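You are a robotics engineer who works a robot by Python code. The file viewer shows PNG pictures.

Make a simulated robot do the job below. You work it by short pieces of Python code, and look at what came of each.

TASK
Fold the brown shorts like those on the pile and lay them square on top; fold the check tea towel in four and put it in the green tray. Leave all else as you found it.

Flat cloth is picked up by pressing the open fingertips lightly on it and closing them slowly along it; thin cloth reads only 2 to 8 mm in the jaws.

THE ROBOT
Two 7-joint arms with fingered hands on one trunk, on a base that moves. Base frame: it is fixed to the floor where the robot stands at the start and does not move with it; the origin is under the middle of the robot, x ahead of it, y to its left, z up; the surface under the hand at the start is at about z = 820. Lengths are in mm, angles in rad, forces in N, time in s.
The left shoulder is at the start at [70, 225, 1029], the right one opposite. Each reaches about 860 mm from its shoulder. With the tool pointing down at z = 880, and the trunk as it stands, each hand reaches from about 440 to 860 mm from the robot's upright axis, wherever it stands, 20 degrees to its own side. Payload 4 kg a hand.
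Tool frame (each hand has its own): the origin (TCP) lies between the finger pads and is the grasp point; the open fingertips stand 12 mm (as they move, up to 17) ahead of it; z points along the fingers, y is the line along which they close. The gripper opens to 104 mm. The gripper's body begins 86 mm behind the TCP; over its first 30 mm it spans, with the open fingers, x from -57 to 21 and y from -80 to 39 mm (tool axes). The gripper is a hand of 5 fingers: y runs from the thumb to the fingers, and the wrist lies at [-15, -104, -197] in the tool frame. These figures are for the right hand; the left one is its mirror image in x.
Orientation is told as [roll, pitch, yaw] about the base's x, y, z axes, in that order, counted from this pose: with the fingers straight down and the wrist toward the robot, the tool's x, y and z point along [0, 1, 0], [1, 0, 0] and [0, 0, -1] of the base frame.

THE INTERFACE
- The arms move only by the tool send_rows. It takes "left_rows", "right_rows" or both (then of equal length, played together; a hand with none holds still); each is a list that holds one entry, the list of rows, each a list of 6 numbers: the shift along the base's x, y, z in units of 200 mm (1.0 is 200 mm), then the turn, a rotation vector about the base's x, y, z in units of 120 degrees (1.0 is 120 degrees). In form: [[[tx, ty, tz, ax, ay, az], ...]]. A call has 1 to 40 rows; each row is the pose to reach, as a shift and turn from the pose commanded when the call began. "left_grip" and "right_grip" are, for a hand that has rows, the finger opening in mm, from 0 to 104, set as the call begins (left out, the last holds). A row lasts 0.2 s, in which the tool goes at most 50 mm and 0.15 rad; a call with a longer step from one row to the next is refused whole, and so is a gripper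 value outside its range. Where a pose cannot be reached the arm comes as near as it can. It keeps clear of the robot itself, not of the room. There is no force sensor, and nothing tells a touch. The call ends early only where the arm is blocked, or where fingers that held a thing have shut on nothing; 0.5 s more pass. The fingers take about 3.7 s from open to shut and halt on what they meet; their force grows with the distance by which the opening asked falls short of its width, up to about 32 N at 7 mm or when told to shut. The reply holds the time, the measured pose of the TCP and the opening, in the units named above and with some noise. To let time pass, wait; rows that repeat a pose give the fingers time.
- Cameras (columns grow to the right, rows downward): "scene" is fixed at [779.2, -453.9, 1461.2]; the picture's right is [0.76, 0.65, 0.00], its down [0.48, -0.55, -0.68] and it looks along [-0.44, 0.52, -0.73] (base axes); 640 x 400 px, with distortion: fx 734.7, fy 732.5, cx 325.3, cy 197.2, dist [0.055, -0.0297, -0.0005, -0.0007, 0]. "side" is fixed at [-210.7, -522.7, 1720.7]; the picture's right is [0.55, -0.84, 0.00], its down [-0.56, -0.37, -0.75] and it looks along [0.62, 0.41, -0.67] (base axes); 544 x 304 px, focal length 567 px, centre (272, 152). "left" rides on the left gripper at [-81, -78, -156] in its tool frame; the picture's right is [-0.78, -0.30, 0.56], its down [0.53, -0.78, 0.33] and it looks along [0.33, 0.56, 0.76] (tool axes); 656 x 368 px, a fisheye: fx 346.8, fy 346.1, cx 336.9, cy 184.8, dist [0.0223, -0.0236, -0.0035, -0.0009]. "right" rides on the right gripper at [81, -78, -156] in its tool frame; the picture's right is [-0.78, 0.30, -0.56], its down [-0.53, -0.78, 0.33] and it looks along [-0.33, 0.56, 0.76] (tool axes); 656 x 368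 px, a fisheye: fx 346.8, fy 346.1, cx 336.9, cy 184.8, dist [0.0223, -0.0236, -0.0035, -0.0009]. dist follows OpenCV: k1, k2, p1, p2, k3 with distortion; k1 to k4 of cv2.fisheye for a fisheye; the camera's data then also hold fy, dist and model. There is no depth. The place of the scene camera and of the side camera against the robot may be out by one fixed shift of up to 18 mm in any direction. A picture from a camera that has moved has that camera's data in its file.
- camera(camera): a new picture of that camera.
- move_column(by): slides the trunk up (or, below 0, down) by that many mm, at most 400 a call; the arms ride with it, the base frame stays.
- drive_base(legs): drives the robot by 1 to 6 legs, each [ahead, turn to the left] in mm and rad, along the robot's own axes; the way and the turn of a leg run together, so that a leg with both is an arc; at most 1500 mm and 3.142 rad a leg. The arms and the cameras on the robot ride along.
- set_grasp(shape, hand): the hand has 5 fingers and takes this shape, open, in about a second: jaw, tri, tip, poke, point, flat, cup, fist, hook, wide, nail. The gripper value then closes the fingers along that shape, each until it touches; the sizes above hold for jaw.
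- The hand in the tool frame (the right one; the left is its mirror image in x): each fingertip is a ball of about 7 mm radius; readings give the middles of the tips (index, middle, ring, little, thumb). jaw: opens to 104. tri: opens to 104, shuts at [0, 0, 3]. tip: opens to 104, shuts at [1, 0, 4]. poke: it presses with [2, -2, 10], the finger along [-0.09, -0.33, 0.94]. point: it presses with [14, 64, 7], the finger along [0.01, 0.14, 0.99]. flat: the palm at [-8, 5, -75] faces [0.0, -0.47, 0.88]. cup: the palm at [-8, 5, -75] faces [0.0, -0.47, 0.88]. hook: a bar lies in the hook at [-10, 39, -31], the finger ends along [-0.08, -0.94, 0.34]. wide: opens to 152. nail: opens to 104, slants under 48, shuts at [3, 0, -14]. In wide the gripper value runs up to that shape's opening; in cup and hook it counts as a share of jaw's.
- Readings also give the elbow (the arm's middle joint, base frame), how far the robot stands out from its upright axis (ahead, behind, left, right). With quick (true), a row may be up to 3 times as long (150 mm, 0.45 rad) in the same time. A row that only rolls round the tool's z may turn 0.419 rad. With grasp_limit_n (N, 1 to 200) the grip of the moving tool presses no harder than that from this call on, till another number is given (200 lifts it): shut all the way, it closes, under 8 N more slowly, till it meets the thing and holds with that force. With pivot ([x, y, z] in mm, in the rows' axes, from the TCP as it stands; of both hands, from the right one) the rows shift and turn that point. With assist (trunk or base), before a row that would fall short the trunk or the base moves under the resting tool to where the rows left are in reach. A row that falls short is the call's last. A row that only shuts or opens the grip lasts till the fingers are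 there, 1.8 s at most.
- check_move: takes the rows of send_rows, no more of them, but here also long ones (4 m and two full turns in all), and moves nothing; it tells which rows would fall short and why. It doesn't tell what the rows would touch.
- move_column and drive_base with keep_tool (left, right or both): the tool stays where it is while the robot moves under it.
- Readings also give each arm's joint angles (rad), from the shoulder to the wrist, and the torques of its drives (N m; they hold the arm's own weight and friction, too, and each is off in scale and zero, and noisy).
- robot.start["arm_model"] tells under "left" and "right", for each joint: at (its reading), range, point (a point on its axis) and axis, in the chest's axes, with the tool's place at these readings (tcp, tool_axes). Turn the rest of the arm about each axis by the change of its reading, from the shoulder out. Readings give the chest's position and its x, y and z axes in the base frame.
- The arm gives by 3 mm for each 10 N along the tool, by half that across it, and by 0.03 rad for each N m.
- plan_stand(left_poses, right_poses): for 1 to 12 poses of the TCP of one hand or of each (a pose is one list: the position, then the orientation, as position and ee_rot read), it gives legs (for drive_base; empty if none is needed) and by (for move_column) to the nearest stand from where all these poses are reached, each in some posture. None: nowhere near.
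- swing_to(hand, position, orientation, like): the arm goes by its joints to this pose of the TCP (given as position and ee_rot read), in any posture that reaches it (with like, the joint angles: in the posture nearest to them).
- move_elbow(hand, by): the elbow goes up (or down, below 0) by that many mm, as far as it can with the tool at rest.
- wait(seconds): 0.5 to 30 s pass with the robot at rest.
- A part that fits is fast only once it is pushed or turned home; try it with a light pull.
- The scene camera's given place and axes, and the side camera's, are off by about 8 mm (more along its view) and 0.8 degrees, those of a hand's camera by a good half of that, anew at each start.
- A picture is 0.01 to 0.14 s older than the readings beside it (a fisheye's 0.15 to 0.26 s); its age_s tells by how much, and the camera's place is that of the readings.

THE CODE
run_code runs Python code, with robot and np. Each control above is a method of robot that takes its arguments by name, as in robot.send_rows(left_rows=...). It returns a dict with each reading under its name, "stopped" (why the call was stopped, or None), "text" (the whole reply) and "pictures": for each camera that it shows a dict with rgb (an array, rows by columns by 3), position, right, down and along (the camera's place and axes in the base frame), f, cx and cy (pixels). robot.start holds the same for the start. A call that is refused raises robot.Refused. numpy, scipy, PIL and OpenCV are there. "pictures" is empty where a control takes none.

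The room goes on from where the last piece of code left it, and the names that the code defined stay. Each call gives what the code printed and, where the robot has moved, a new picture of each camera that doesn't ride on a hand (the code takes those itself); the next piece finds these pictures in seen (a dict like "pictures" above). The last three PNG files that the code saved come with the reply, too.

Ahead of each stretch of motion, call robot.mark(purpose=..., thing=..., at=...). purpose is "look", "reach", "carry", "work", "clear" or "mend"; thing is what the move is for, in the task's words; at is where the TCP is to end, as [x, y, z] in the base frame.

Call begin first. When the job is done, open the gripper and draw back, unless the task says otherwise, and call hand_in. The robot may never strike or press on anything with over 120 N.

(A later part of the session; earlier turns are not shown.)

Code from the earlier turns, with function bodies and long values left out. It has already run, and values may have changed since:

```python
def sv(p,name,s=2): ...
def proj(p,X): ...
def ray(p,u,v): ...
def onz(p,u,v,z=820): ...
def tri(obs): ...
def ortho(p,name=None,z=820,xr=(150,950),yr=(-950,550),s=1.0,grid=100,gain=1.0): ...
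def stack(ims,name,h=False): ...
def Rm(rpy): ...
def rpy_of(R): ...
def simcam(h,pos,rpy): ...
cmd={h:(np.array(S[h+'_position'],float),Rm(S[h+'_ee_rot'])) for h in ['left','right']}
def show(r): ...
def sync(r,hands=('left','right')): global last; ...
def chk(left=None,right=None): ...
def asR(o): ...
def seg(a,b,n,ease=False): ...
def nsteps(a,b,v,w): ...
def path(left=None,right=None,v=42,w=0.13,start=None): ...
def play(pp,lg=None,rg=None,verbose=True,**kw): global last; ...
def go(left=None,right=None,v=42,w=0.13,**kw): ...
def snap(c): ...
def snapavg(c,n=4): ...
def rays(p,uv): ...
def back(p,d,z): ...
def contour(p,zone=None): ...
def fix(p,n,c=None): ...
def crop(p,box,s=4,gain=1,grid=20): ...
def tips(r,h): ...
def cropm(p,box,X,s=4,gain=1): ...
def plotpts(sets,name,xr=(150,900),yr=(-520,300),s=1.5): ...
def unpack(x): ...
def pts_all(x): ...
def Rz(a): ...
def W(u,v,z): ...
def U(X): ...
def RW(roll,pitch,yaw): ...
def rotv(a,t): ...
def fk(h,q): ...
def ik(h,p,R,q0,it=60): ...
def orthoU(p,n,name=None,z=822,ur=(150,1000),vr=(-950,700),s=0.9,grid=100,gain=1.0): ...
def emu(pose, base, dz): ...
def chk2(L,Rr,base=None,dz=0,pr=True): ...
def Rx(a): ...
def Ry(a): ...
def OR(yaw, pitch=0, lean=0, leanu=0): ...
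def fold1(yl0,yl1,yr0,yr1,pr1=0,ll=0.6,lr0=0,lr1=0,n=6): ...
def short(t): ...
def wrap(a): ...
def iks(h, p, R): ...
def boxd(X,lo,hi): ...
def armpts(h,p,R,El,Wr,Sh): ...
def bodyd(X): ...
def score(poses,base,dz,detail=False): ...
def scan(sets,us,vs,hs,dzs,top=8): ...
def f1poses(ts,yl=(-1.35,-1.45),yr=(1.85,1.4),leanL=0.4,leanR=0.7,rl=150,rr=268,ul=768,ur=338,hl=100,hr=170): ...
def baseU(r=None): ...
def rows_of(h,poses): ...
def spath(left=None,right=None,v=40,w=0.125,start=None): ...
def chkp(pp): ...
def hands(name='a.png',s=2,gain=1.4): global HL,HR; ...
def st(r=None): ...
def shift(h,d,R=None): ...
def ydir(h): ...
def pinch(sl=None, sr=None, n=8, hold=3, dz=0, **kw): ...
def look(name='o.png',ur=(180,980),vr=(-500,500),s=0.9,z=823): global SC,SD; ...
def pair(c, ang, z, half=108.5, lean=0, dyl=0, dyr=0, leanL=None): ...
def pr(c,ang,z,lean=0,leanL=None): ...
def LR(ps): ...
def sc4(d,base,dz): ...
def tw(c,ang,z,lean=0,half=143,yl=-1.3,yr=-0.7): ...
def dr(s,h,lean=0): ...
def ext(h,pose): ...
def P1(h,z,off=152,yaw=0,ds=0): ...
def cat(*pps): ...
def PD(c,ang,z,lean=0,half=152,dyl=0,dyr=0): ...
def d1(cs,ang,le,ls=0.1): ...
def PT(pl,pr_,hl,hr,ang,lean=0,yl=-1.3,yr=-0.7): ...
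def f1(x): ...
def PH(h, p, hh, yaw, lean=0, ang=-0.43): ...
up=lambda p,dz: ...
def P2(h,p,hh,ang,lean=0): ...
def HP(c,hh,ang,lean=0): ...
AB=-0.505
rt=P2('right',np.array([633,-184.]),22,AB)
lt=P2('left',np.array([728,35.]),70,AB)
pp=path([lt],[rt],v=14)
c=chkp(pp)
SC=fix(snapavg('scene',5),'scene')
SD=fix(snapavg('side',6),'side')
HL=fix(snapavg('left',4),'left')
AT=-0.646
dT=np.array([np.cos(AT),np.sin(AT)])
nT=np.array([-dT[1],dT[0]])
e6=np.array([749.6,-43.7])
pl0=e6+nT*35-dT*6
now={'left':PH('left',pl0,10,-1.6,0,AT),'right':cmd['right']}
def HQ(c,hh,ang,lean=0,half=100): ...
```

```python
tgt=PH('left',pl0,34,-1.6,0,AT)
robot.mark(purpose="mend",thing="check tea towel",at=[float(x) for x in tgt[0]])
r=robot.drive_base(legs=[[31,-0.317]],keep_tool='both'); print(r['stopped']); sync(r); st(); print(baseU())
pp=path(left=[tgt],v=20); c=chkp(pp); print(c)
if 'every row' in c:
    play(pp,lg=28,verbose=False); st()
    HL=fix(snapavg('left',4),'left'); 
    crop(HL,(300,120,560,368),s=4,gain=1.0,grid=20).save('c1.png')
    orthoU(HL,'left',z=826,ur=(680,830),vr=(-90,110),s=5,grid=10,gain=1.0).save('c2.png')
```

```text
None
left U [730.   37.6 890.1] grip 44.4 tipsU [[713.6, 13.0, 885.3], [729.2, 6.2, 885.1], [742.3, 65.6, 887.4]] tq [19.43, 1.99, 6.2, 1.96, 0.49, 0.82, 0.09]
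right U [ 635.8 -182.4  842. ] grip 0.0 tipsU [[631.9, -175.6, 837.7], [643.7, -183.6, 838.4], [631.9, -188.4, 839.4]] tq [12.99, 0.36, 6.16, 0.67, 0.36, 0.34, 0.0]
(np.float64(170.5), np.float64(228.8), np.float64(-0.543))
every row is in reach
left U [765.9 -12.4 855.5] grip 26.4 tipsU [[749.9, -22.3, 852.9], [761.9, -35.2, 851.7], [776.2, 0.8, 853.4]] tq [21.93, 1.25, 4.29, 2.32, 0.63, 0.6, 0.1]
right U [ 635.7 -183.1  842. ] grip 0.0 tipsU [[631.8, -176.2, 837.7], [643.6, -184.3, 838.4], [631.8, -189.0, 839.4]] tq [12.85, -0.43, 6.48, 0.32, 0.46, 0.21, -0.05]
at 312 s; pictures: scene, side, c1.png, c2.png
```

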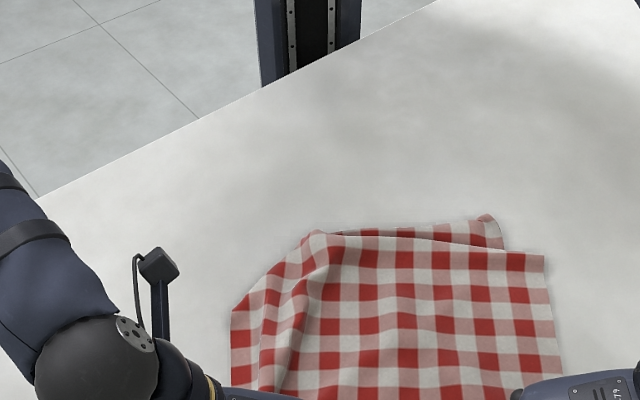

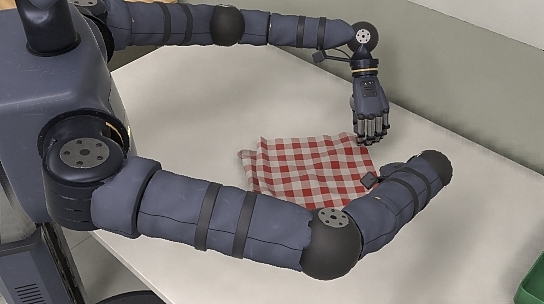

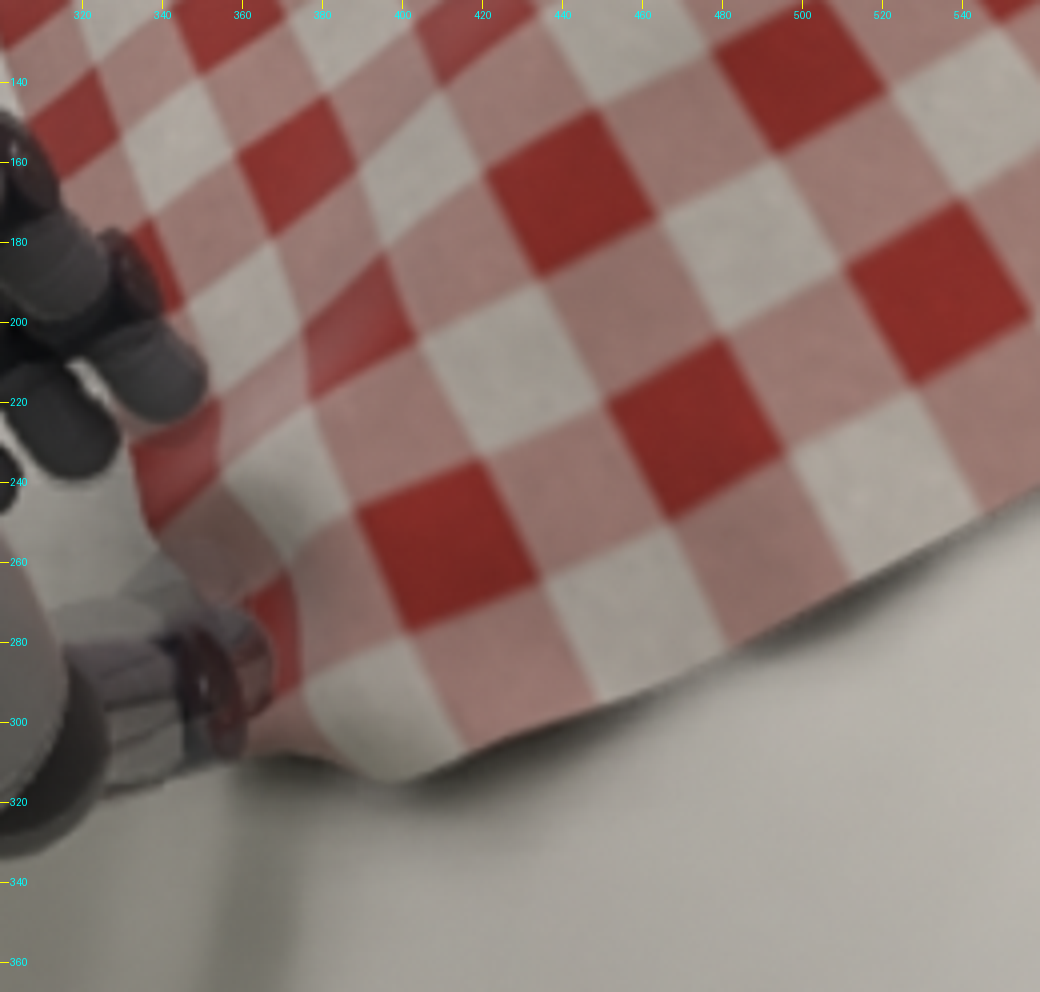

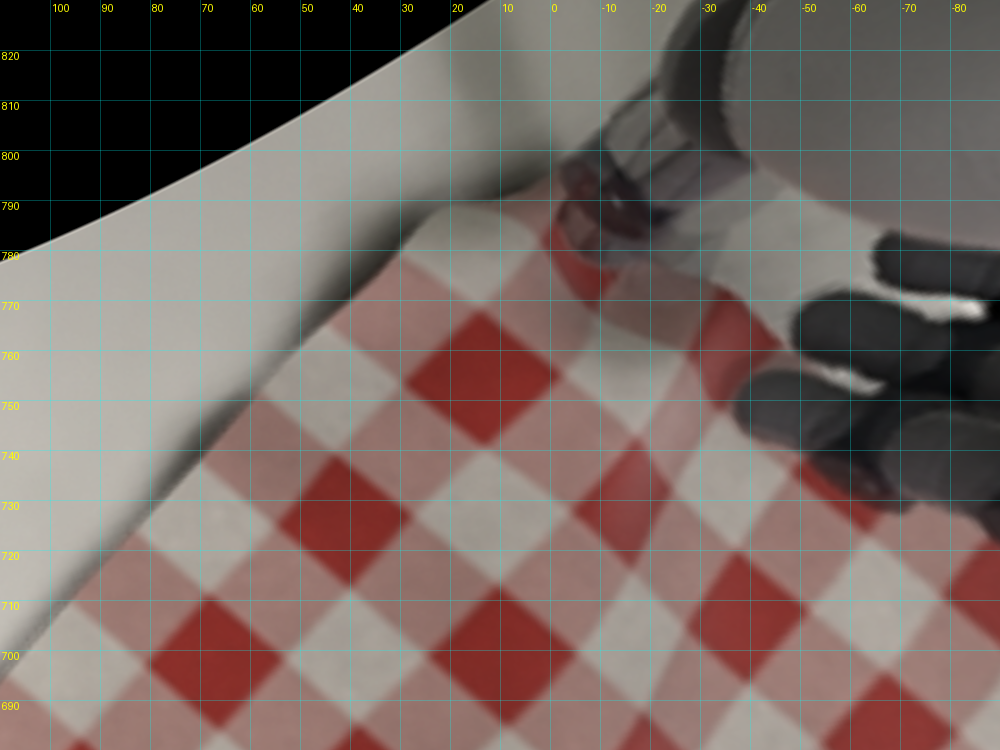

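```python
AT=-0.785; pl0=np.array([765.4,-31.5])
a=PH('left',pl0,30,-1.5,0,AT); b=PH('left',pl0,9.4,-1.5,0,AT)
pp=path(left=[a],v=20); c=chkp(pp); print(c)
play(pp,verbose=False)
play(path(left=[b],v=7),verbose=False); st()
HL=fix(snap('left'),'left'); crop(HL,(300,120,560,368),s=4,gain=1.0,grid=20).save('c1.png')
```

```text
every row is in reach
left U [765.1 -31.3 832.3] grip 28.3 tipsU [[746.9, -42.9, 828.1], [760.0, -53.8, 828.2], [779.3, -14.7, 829.3]] tq [20.72, -0.19, 2.39, 1.63, 0.26, 0.3, 0.04]
right U [ 635.5 -182.5  842.4] grip 0.0 tipsU [[631.6, -175.6, 838.1], [648.0, -188.8, 837.7], [634.4, -188.2, 839.1]] tq [12.76, -0.11, 5.79, 0.56, 0.41, 0.31, 0.07]
at 318 s; pictures: scene, side, c1.png
```

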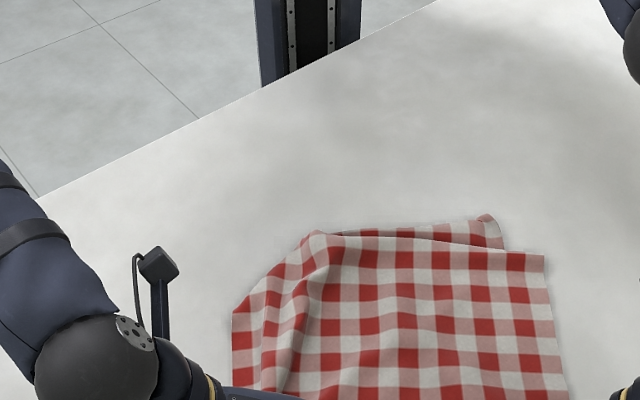

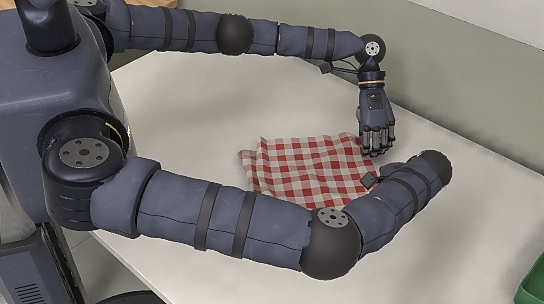

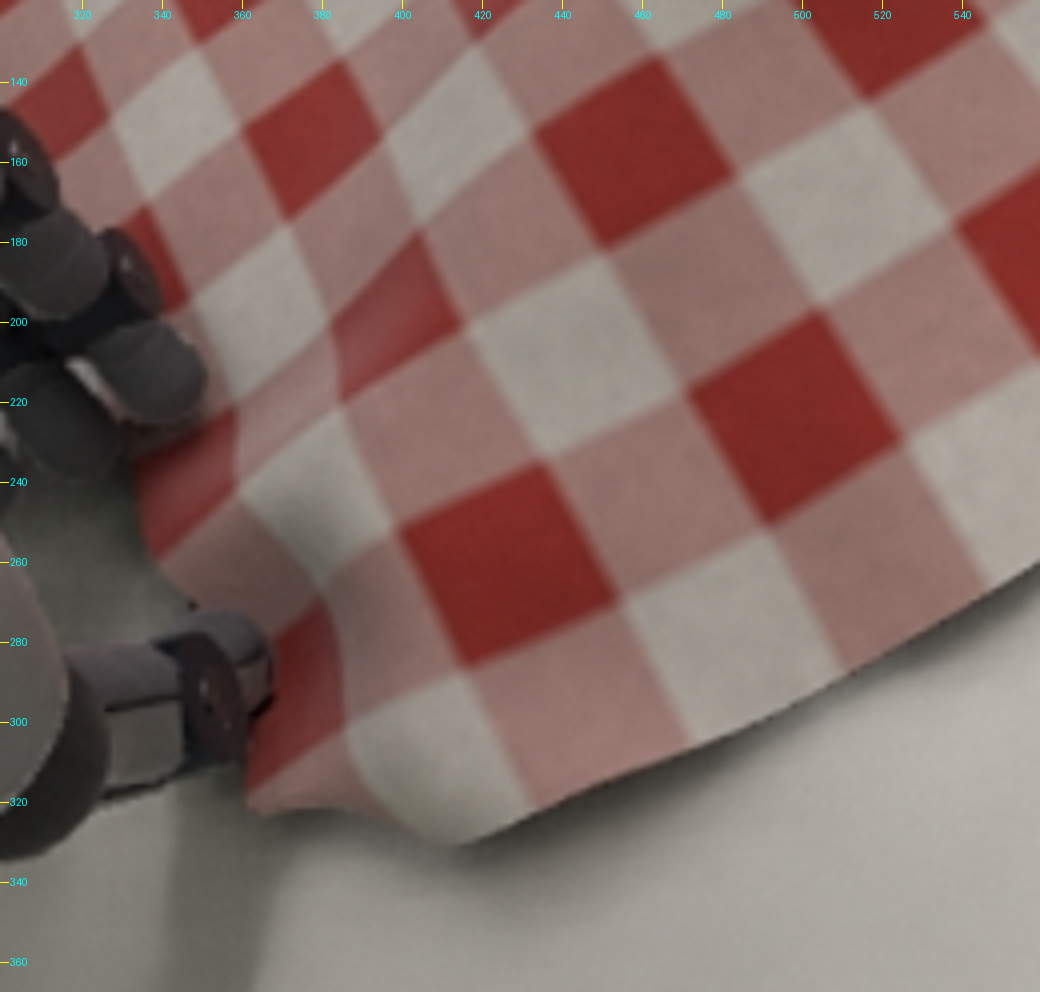

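```python
pinch(12,None,n=6); st()
pL=U(cmd['left'][0])[:2]; pR=U(cmd['right'][0])[:2]
cm=(pL+pR)/2; e=pL-pR; span=np.linalg.norm(e); AH=np.arctan2(-e[0],e[1]); print(cm,span,AH)
dH=np.array([np.cos(AH),np.sin(AH)])
def HQ(c,hh,ang,lean=0,half=None,yl=-1.52,yr=1.5):
    half=half or span/2
    d_=np.array([np.cos(ang),np.sin(ang)]); n_=np.array([-d_[1],d_[0]]); c=np.array(c,float)
    return {'left':PH('left',c+n_*half,hh,yl,lean,ang),'right':PH('right',c-n_*half,hh,yr,lean,ang)}
way=[HQ(cm-dH*8,45,AH),HQ(cm-dH*50,115,AH)]
pp=spath(*LR(way),v=20); c=chkp(pp); print(c)
if 'every row' in c:
    play(pp,verbose=False); st(); hands()
```

```text
STOPPED t: 323.6
left_position: [739.4, -169.2, 830.5]
left_ee_rot: [0.002, -0.002, -2.456]
left_grip_width: 0.0
left_shape: jaw
left_fingertips: [[-6.7, -2.4, 0.1], [12.3, 1.2, 1.0], [26.8, 2.6, 0.0], [43.2, 4.8, -12.4], [2.4, 16.8, -9.2]]
left_joint angles: [1.229, 0.176, -1.173, 0.581, 1.761, -1.372, -1.487]
left_joint torques: [22.48, 0.76, 3.29, 2.64, 0.7, 0.41, 0.13]
left_elbow: [667.0, 147.0, 1069.0]
right_position: [595.4, -288.1, 842.3]
right_ee_rot: [0.002, 0.0, 0.735]
right_grip_width: 0.0
right_shape: jaw
right_fingertips: [[7.3, 3.0, 4.3], [-13.7, 2.7, 4.7], [-26.8, -0.6, 0.3], [-43.2, 2.3, -11.8], [-2.7, -5.2, 3.3]]
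right_joint angles: [1.407, 0.534, -1.714, 1.145, 2.119, -0.923, -1.089]
right_joint torques: [12.81, 0.11, 6.03, 0.45, 0.41, 0.25, 0.05]
right_elbow: [232.0, -323.0, 1121.0]
left joints allow a turn about the tool's z of: [0.0, -3.316]
trunk travel left (down, up): [-667.0, 273.0]
robot x, y, heading: [206.9, 196.4, -0.714]
stands out: [720.0, 270.0, 340.0, 450.0]
chest position: [205.2, 196.1, 1171.9]
chest axes: [[0.7572, -0.6532, -0.0001], [0.6532, 0.7572, 0.0], [0.0001, -0.0001, 1.0]]
stopped in row 8 (left hand): the held thing left the tool; the commanded pose is now the measured one
left U [757.4 -40.9 830.5] grip 0.0 tipsU [[753.9, -34.7, 830.4], [765.9, -49.8, 829.5], [748.2, -55.1, 839.7]] tq [22.48, 0.76, 3.29, 2.64, 0.7, 0.41, 0.13]
right U [ 635.7 -182.6  842.3] grip 0.0 tipsU [[631.8, -175.7, 838.0], [648.2, -188.9, 837.6], [634.7, -188.3, 839.0]] tq [12.81, 0.11, 6.03, 0.45, 0.41, 0.25, 0.05]
[ 696.62039335 -111.65791537] 186.60292066310214 -0.7096129794566152
every row is in reach
left U [719.1  -7.8 936.2] grip 0.0 tipsU [[711.5, -4.6, 936.7], [727.4, -17.6, 933.5], [711.4, -19.4, 939.8]] tq [21.42, 0.57, 6.18, 1.94, 0.65, 0.66, 0.08]
right U [ 597.4 -149.6  936.6] grip 0.0 tipsU [[594.3, -142.3, 932.3], [609.0, -157.3, 931.9], [595.6, -155.2, 933.3]] tq [11.47, -0.9, 6.85, -0.08, 0.3, 0.47, -0.02]
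at 326 s; pictures: scene, side, a.png
```

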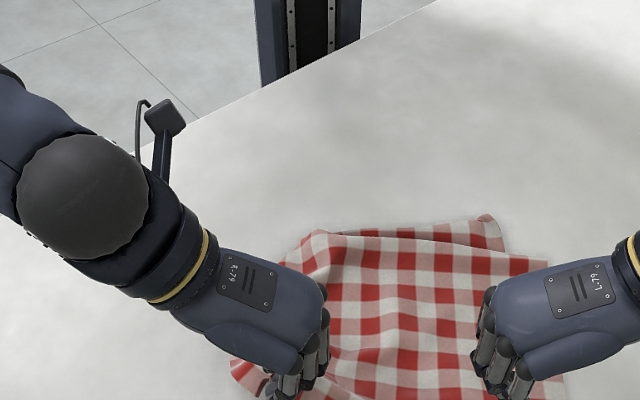

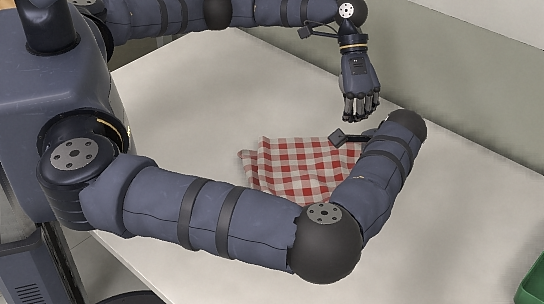

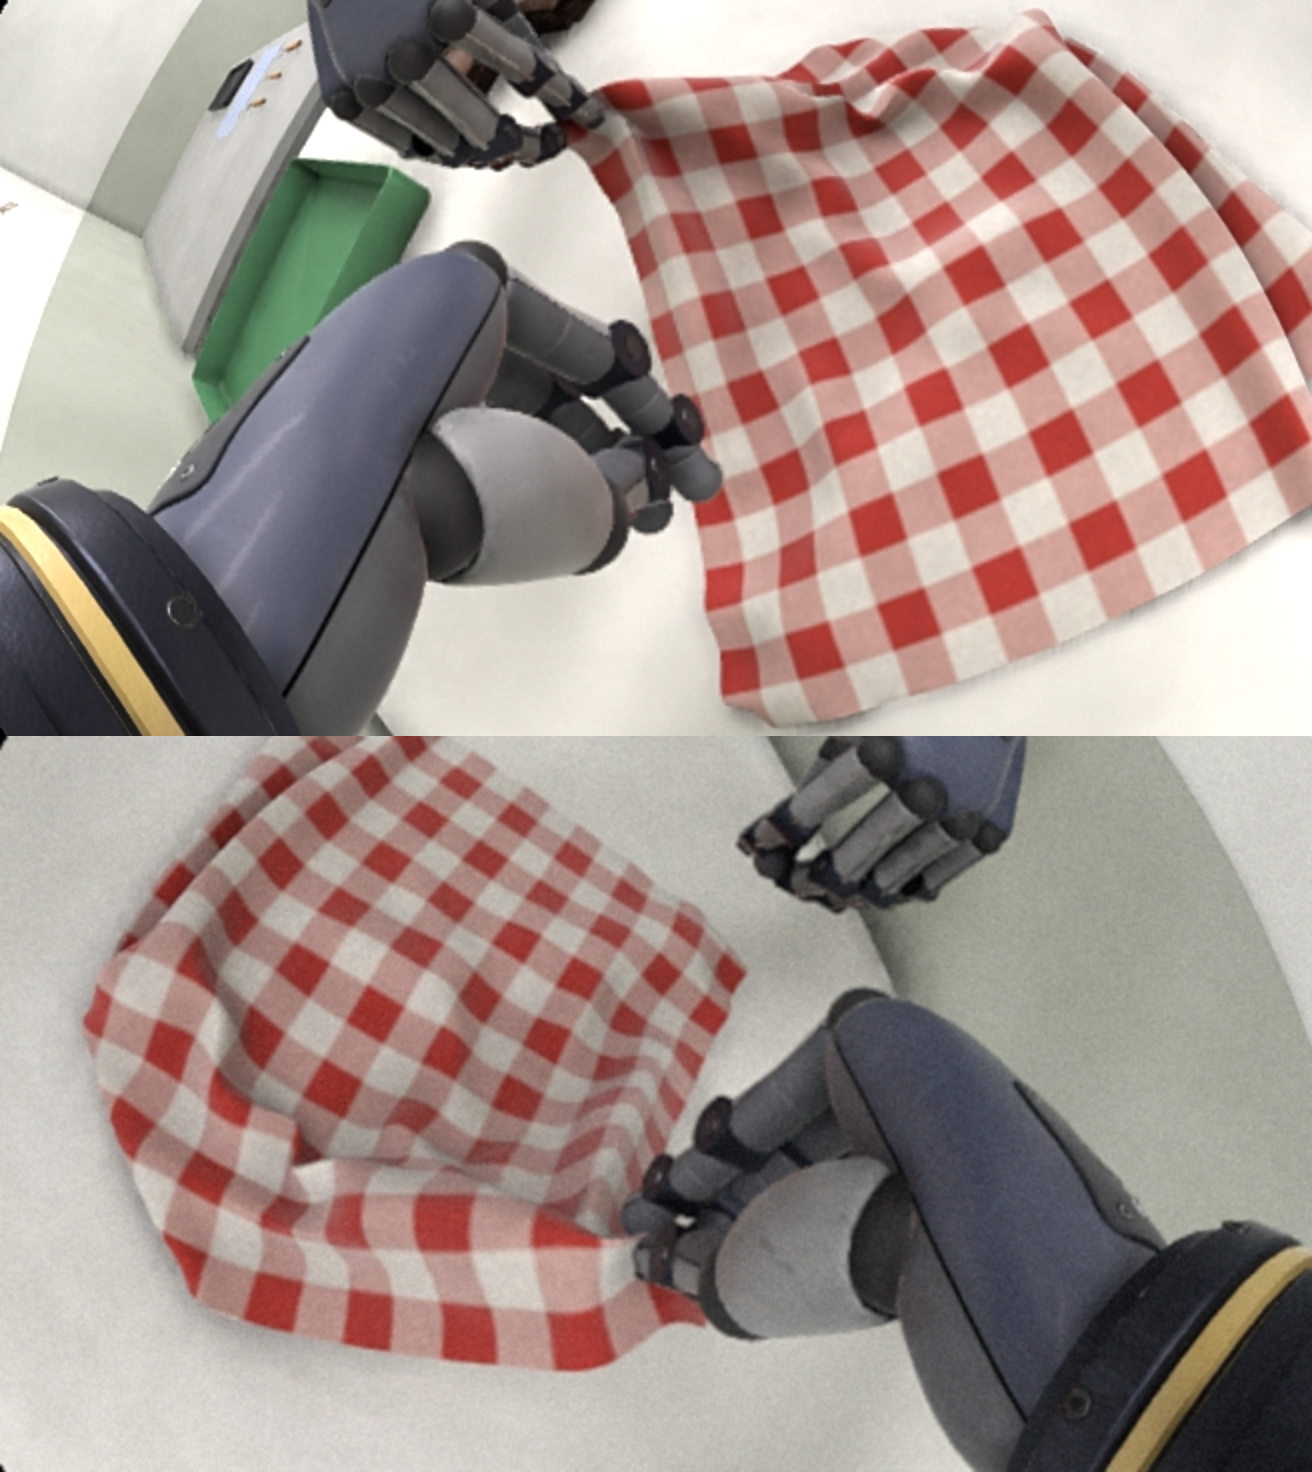

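```python
def RR(u,v,hh,ang=-0.5,lean=0): return PH('right',np.array([u,v],float),hh,1.5,lean,ang)
def LL(u,v,hh,ang=-0.45,lean=0,y=-1.45): return PH('left',np.array([u,v],float),hh,y,lean,ang)
pp=spath([LL(730,110,125,-0.55),LL(735,160,135,-0.45),LL(735,150,135,-0.4)],[RR(680,-135,200,-0.6),RR(735,-115,272,-0.5),RR(715,-205,270,-0.4)],v=26)
c=chkp(pp); print(len(pp['left']),c)
if 'every row' in c:
    robot.mark(purpose="mend",thing="check tea towel",at=[float(x) for x in pp['right'][-1][0]])
    play(pp,lg=40,verbose=False); st(); look(); hands()
```

```text
15 right hand would fall short: row 14, 15 (row 14: the arm is stretched; short by 19.0 mm and 0.017 rad; no clear posture reaches the last pose from here; it does with the base 100.0 mm ahead and 0.0 to the left; it does with the tool turned by [0.07, -0.524, 0.0] rad about the base axes
at 330 s; pictures: scene, side
```

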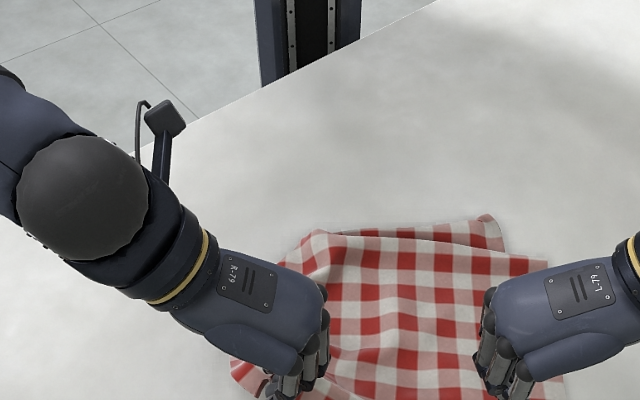

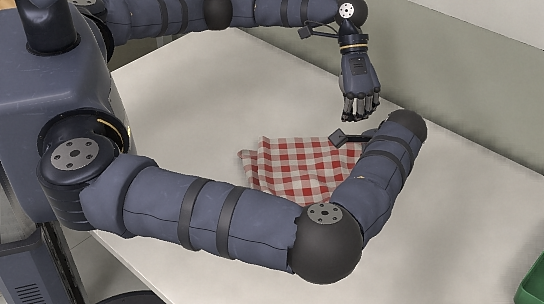

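```python
pp=spath([LL(730,110,125,-0.55),LL(735,160,135,-0.45),LL(735,150,135,-0.4)],[RR(680,-135,200,-0.6,0.15),RR(735,-115,272,-0.55,0.35),RR(715,-205,270,-0.5,0.4)],v=26)
c=chkp(pp); print(len(pp['left']),c)
if 'every row' in c:
    robot.mark(purpose="mend",thing="check tea towel",at=[float(x) for x in pp['right'][-1][0]])
    play(pp,lg=40,verbose=False); st(); look(); hands()
```

```text
15 every row is in reach
left U [735.7 150.6 955.9] grip 40.3 tipsU [[722.9, 126.5, 951.8], [738.9, 122.1, 951.5], [743.0, 177.4, 952.3]] tq [15.87, 4.18, 6.77, 1.27, 0.5, 0.9, 0.04]
right U [ 715.7 -204.3 1091.4] grip 0.0 tipsU [[713.7, -198.2, 1085.1], [729.4, -209.7, 1092.5], [716.1, -210.6, 1089.3]] tq [13.87, -0.61, 5.62, -1.07, 0.26, 0.62, 0.04]
at 338 s; pictures: scene, side, o.png, a.png
```

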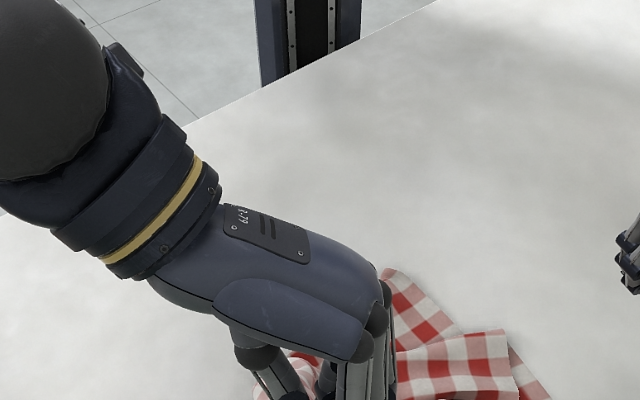

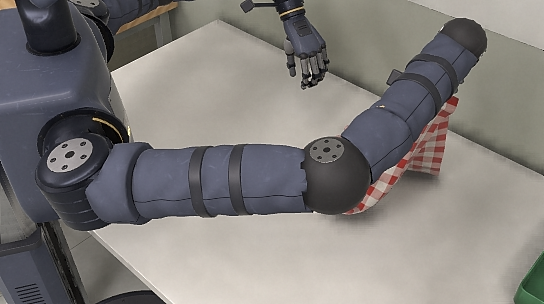

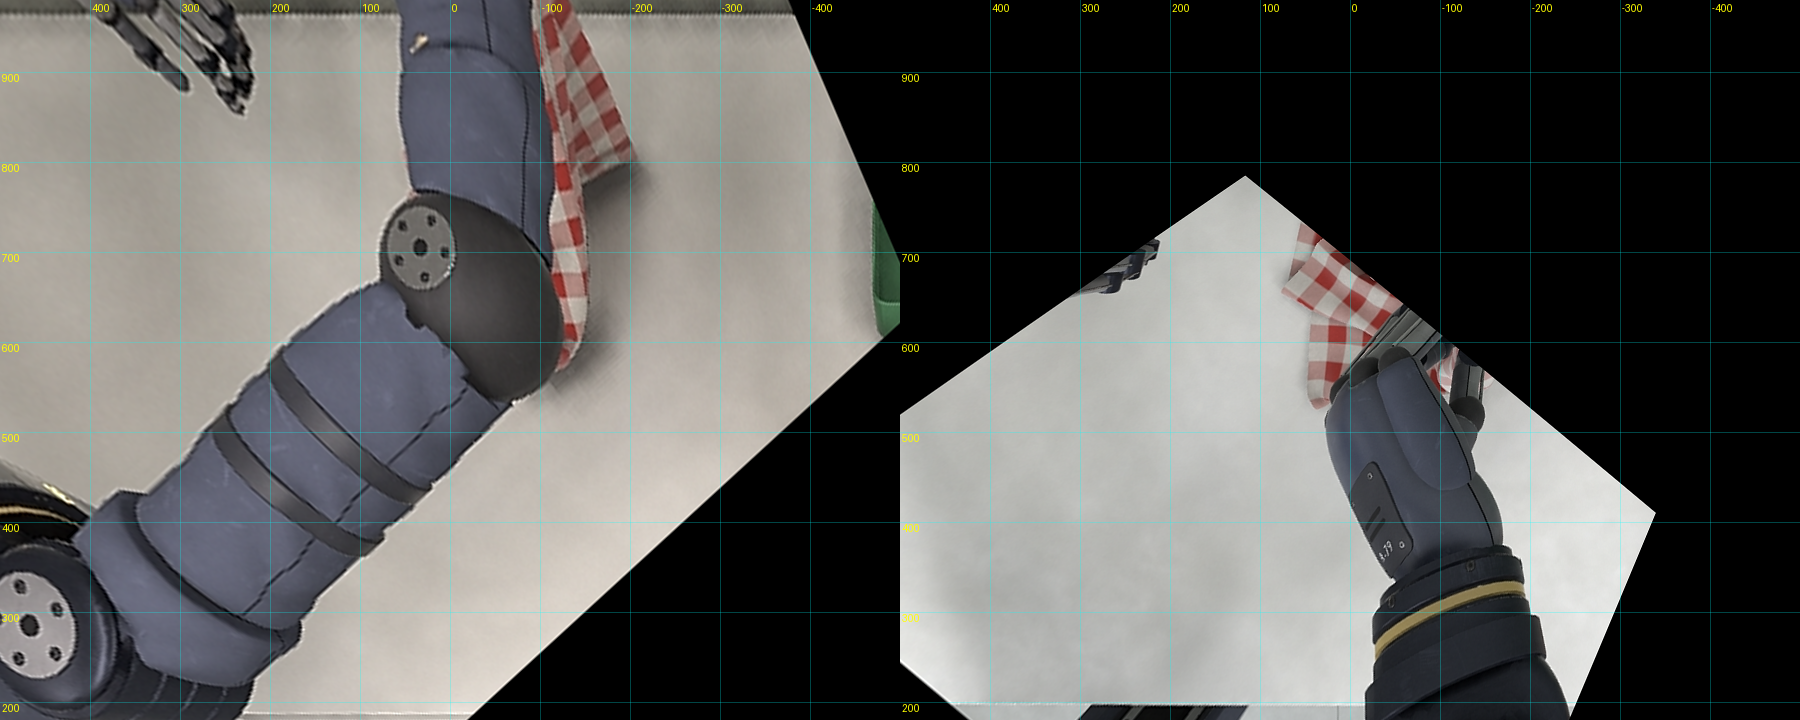

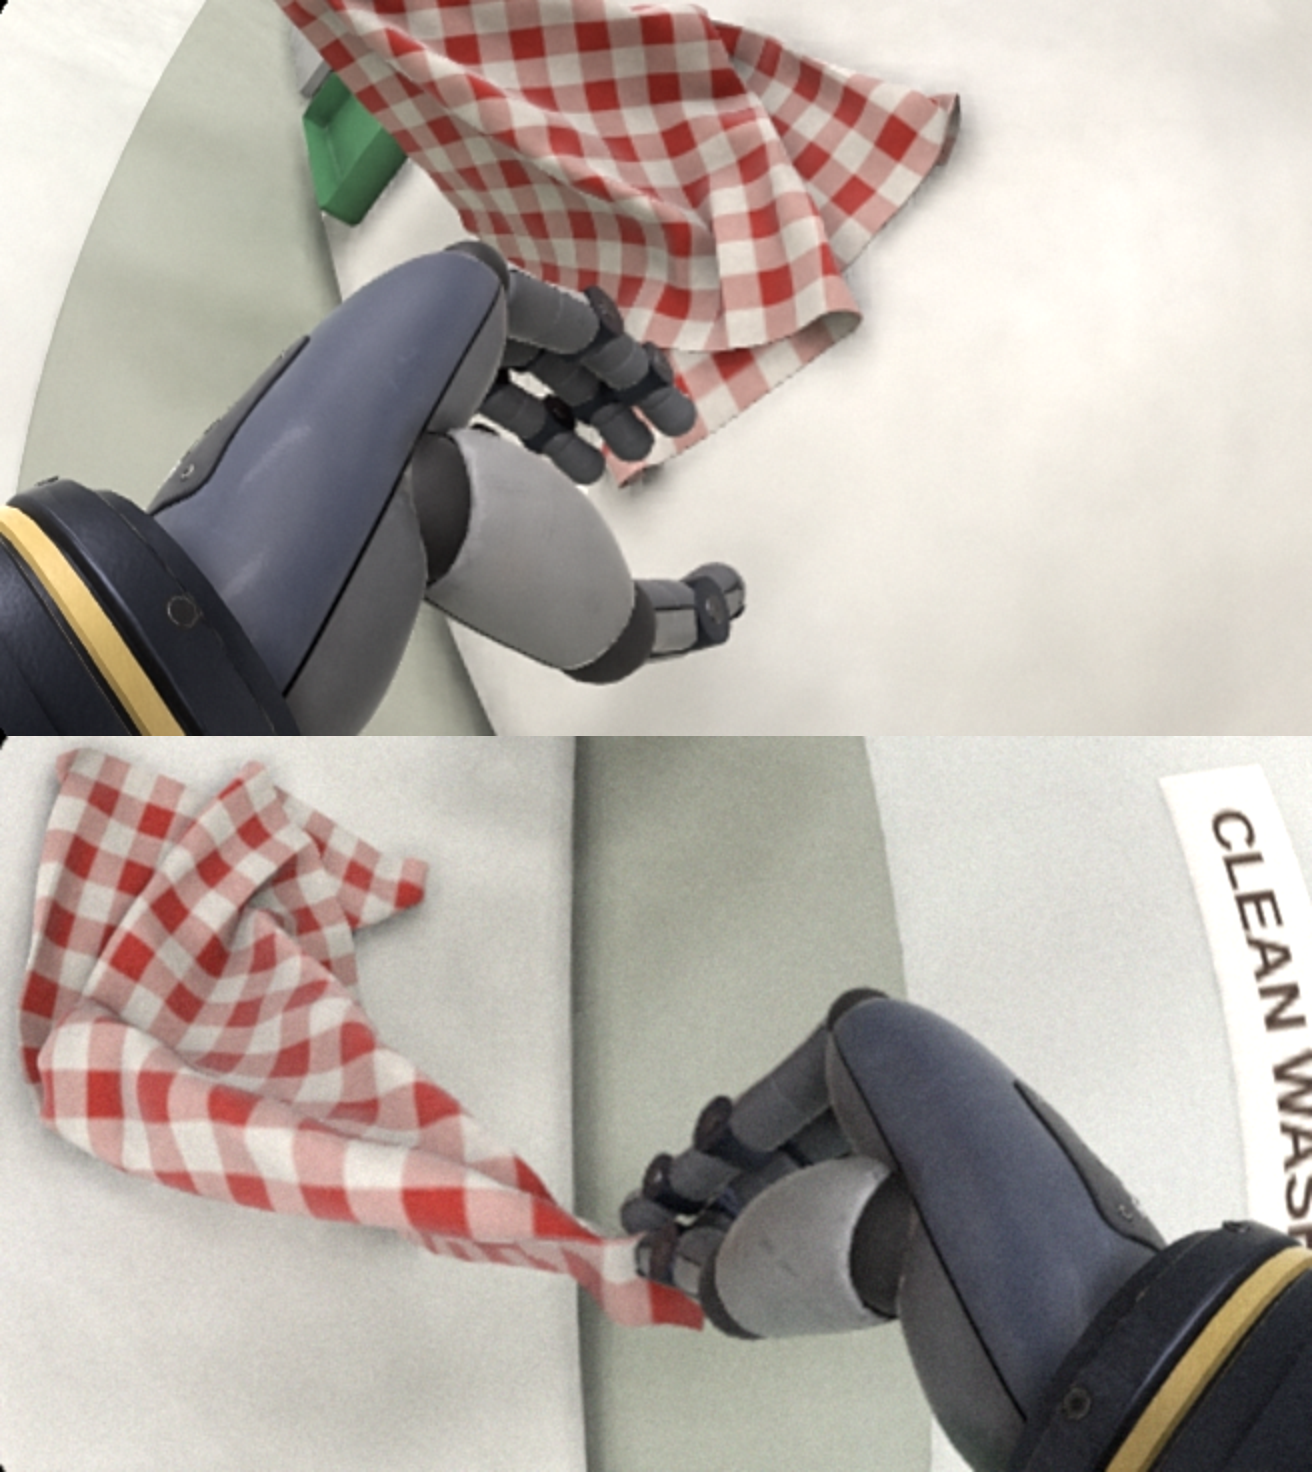

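```python
SD=fix(snapavg('side',6),'side'); HL=fix(snapavg('left',3),'left'); HR=fix(snapavg('right',3),'right')
crop(SD,(340,80,480,220),s=7,gain=1.3,grid=10).save('c1.png')
crop(HL,(120,0,500,260),s=4,gain=1.0,grid=20).save('c2.png')
crop(HR,(0,0,360,310),s=4,gain=1.1,grid=20).save('c3.png')
```

```text
at 344 s; pictures: c1.png, c2.png, c3.png
```

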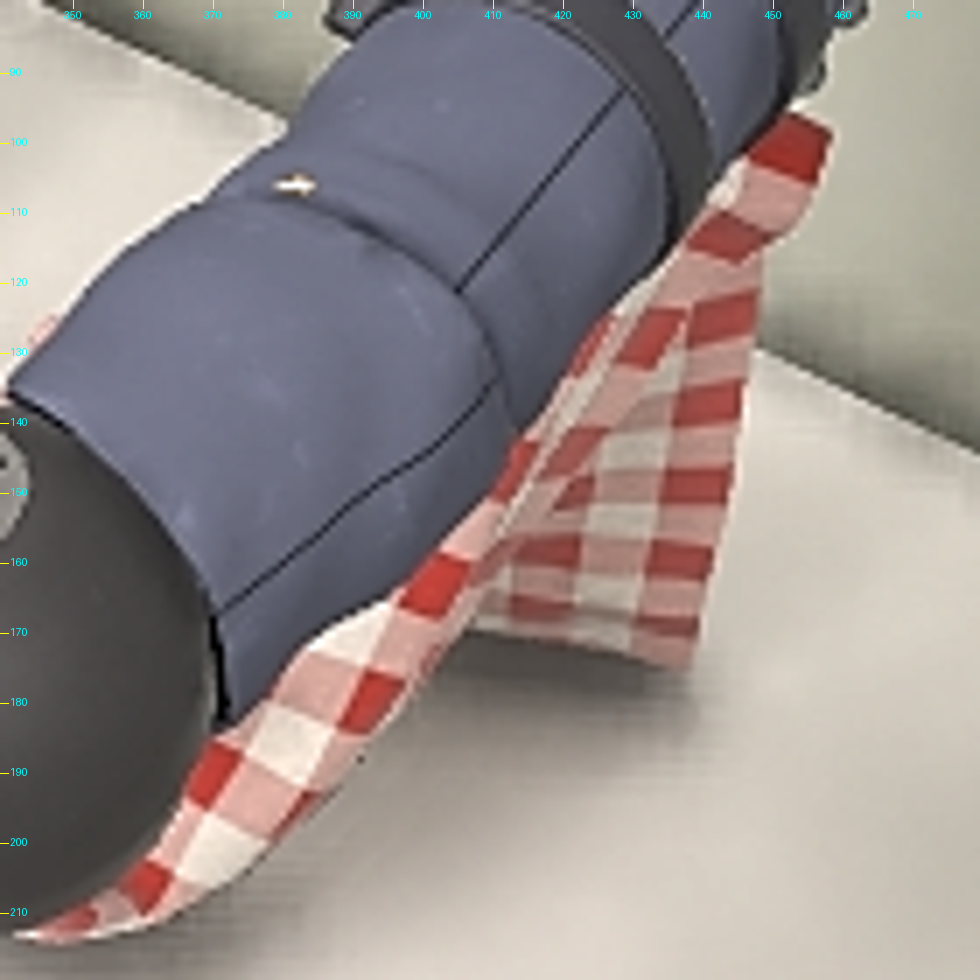

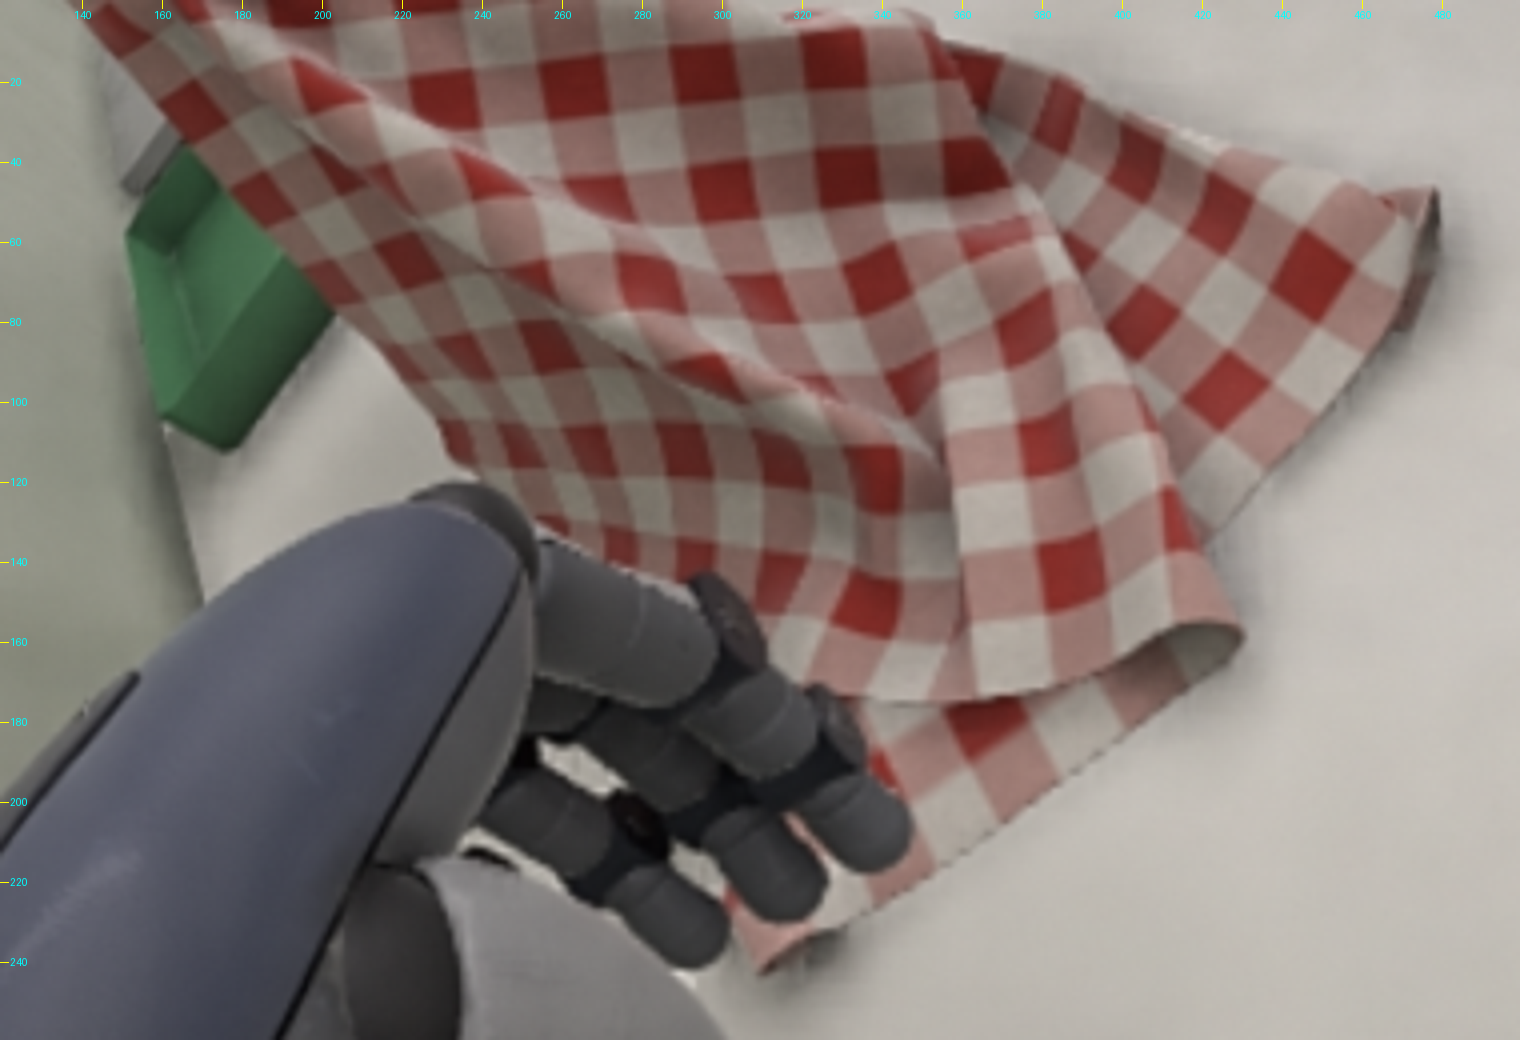

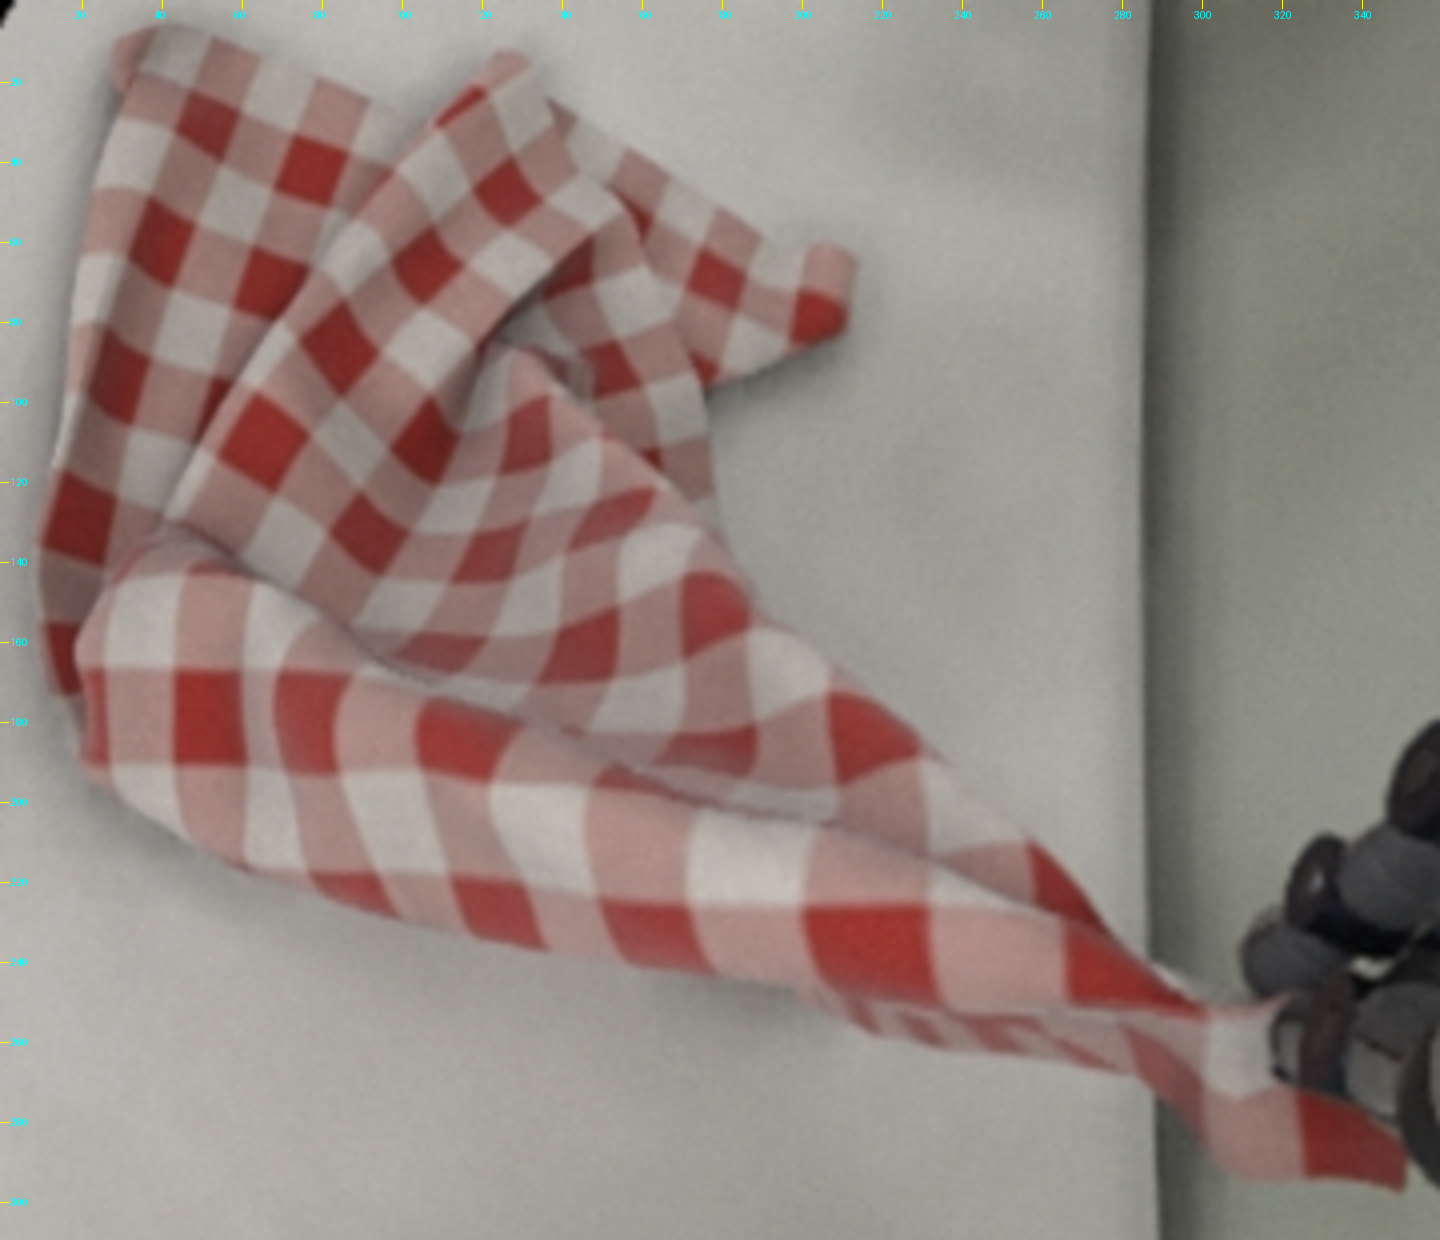

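```python
Rw=[RR(650,-245,222,-0.7,0.25),RR(575,-287,128,-0.95,0.1),RR(500,-322,28,-1.12,0.0)]
Lw=[LL(733,90,140,-0.3),LL(725,-30,140,-0.2),LL(705,-135,125,-0.1)]
pp=spath(Lw,Rw,v=32); c=chkp(pp); print(len(pp['left']),c)
if 'every row' in c:
    robot.mark(purpose="mend",thing="check tea towel",at=[float(x) for x in Rw[-1][0]])
    play(pp,verbose=False); st(); look(); hands()
```

```text
11 every row is in reach
left U [ 705.3 -134.3  946.6] grip 40.6 tipsU [[700.2, -161.1, 942.5], [716.7, -160.7, 942.1], [704.3, -106.5, 943.1]] tq [21.4, 0.21, 5.78, 2.41, 0.02, 1.15, 0.17]
right U [ 499.8 -321.8  849.2] grip 0.0 tipsU [[500.8, -313.9, 845.2], [507.3, -333.6, 844.5], [497.1, -325.9, 846.0]] tq [8.97, 0.49, 6.58, 0.94, 0.33, 0.4, 0.01]
at 351 s; pictures: scene, side, o.png, a.png
```

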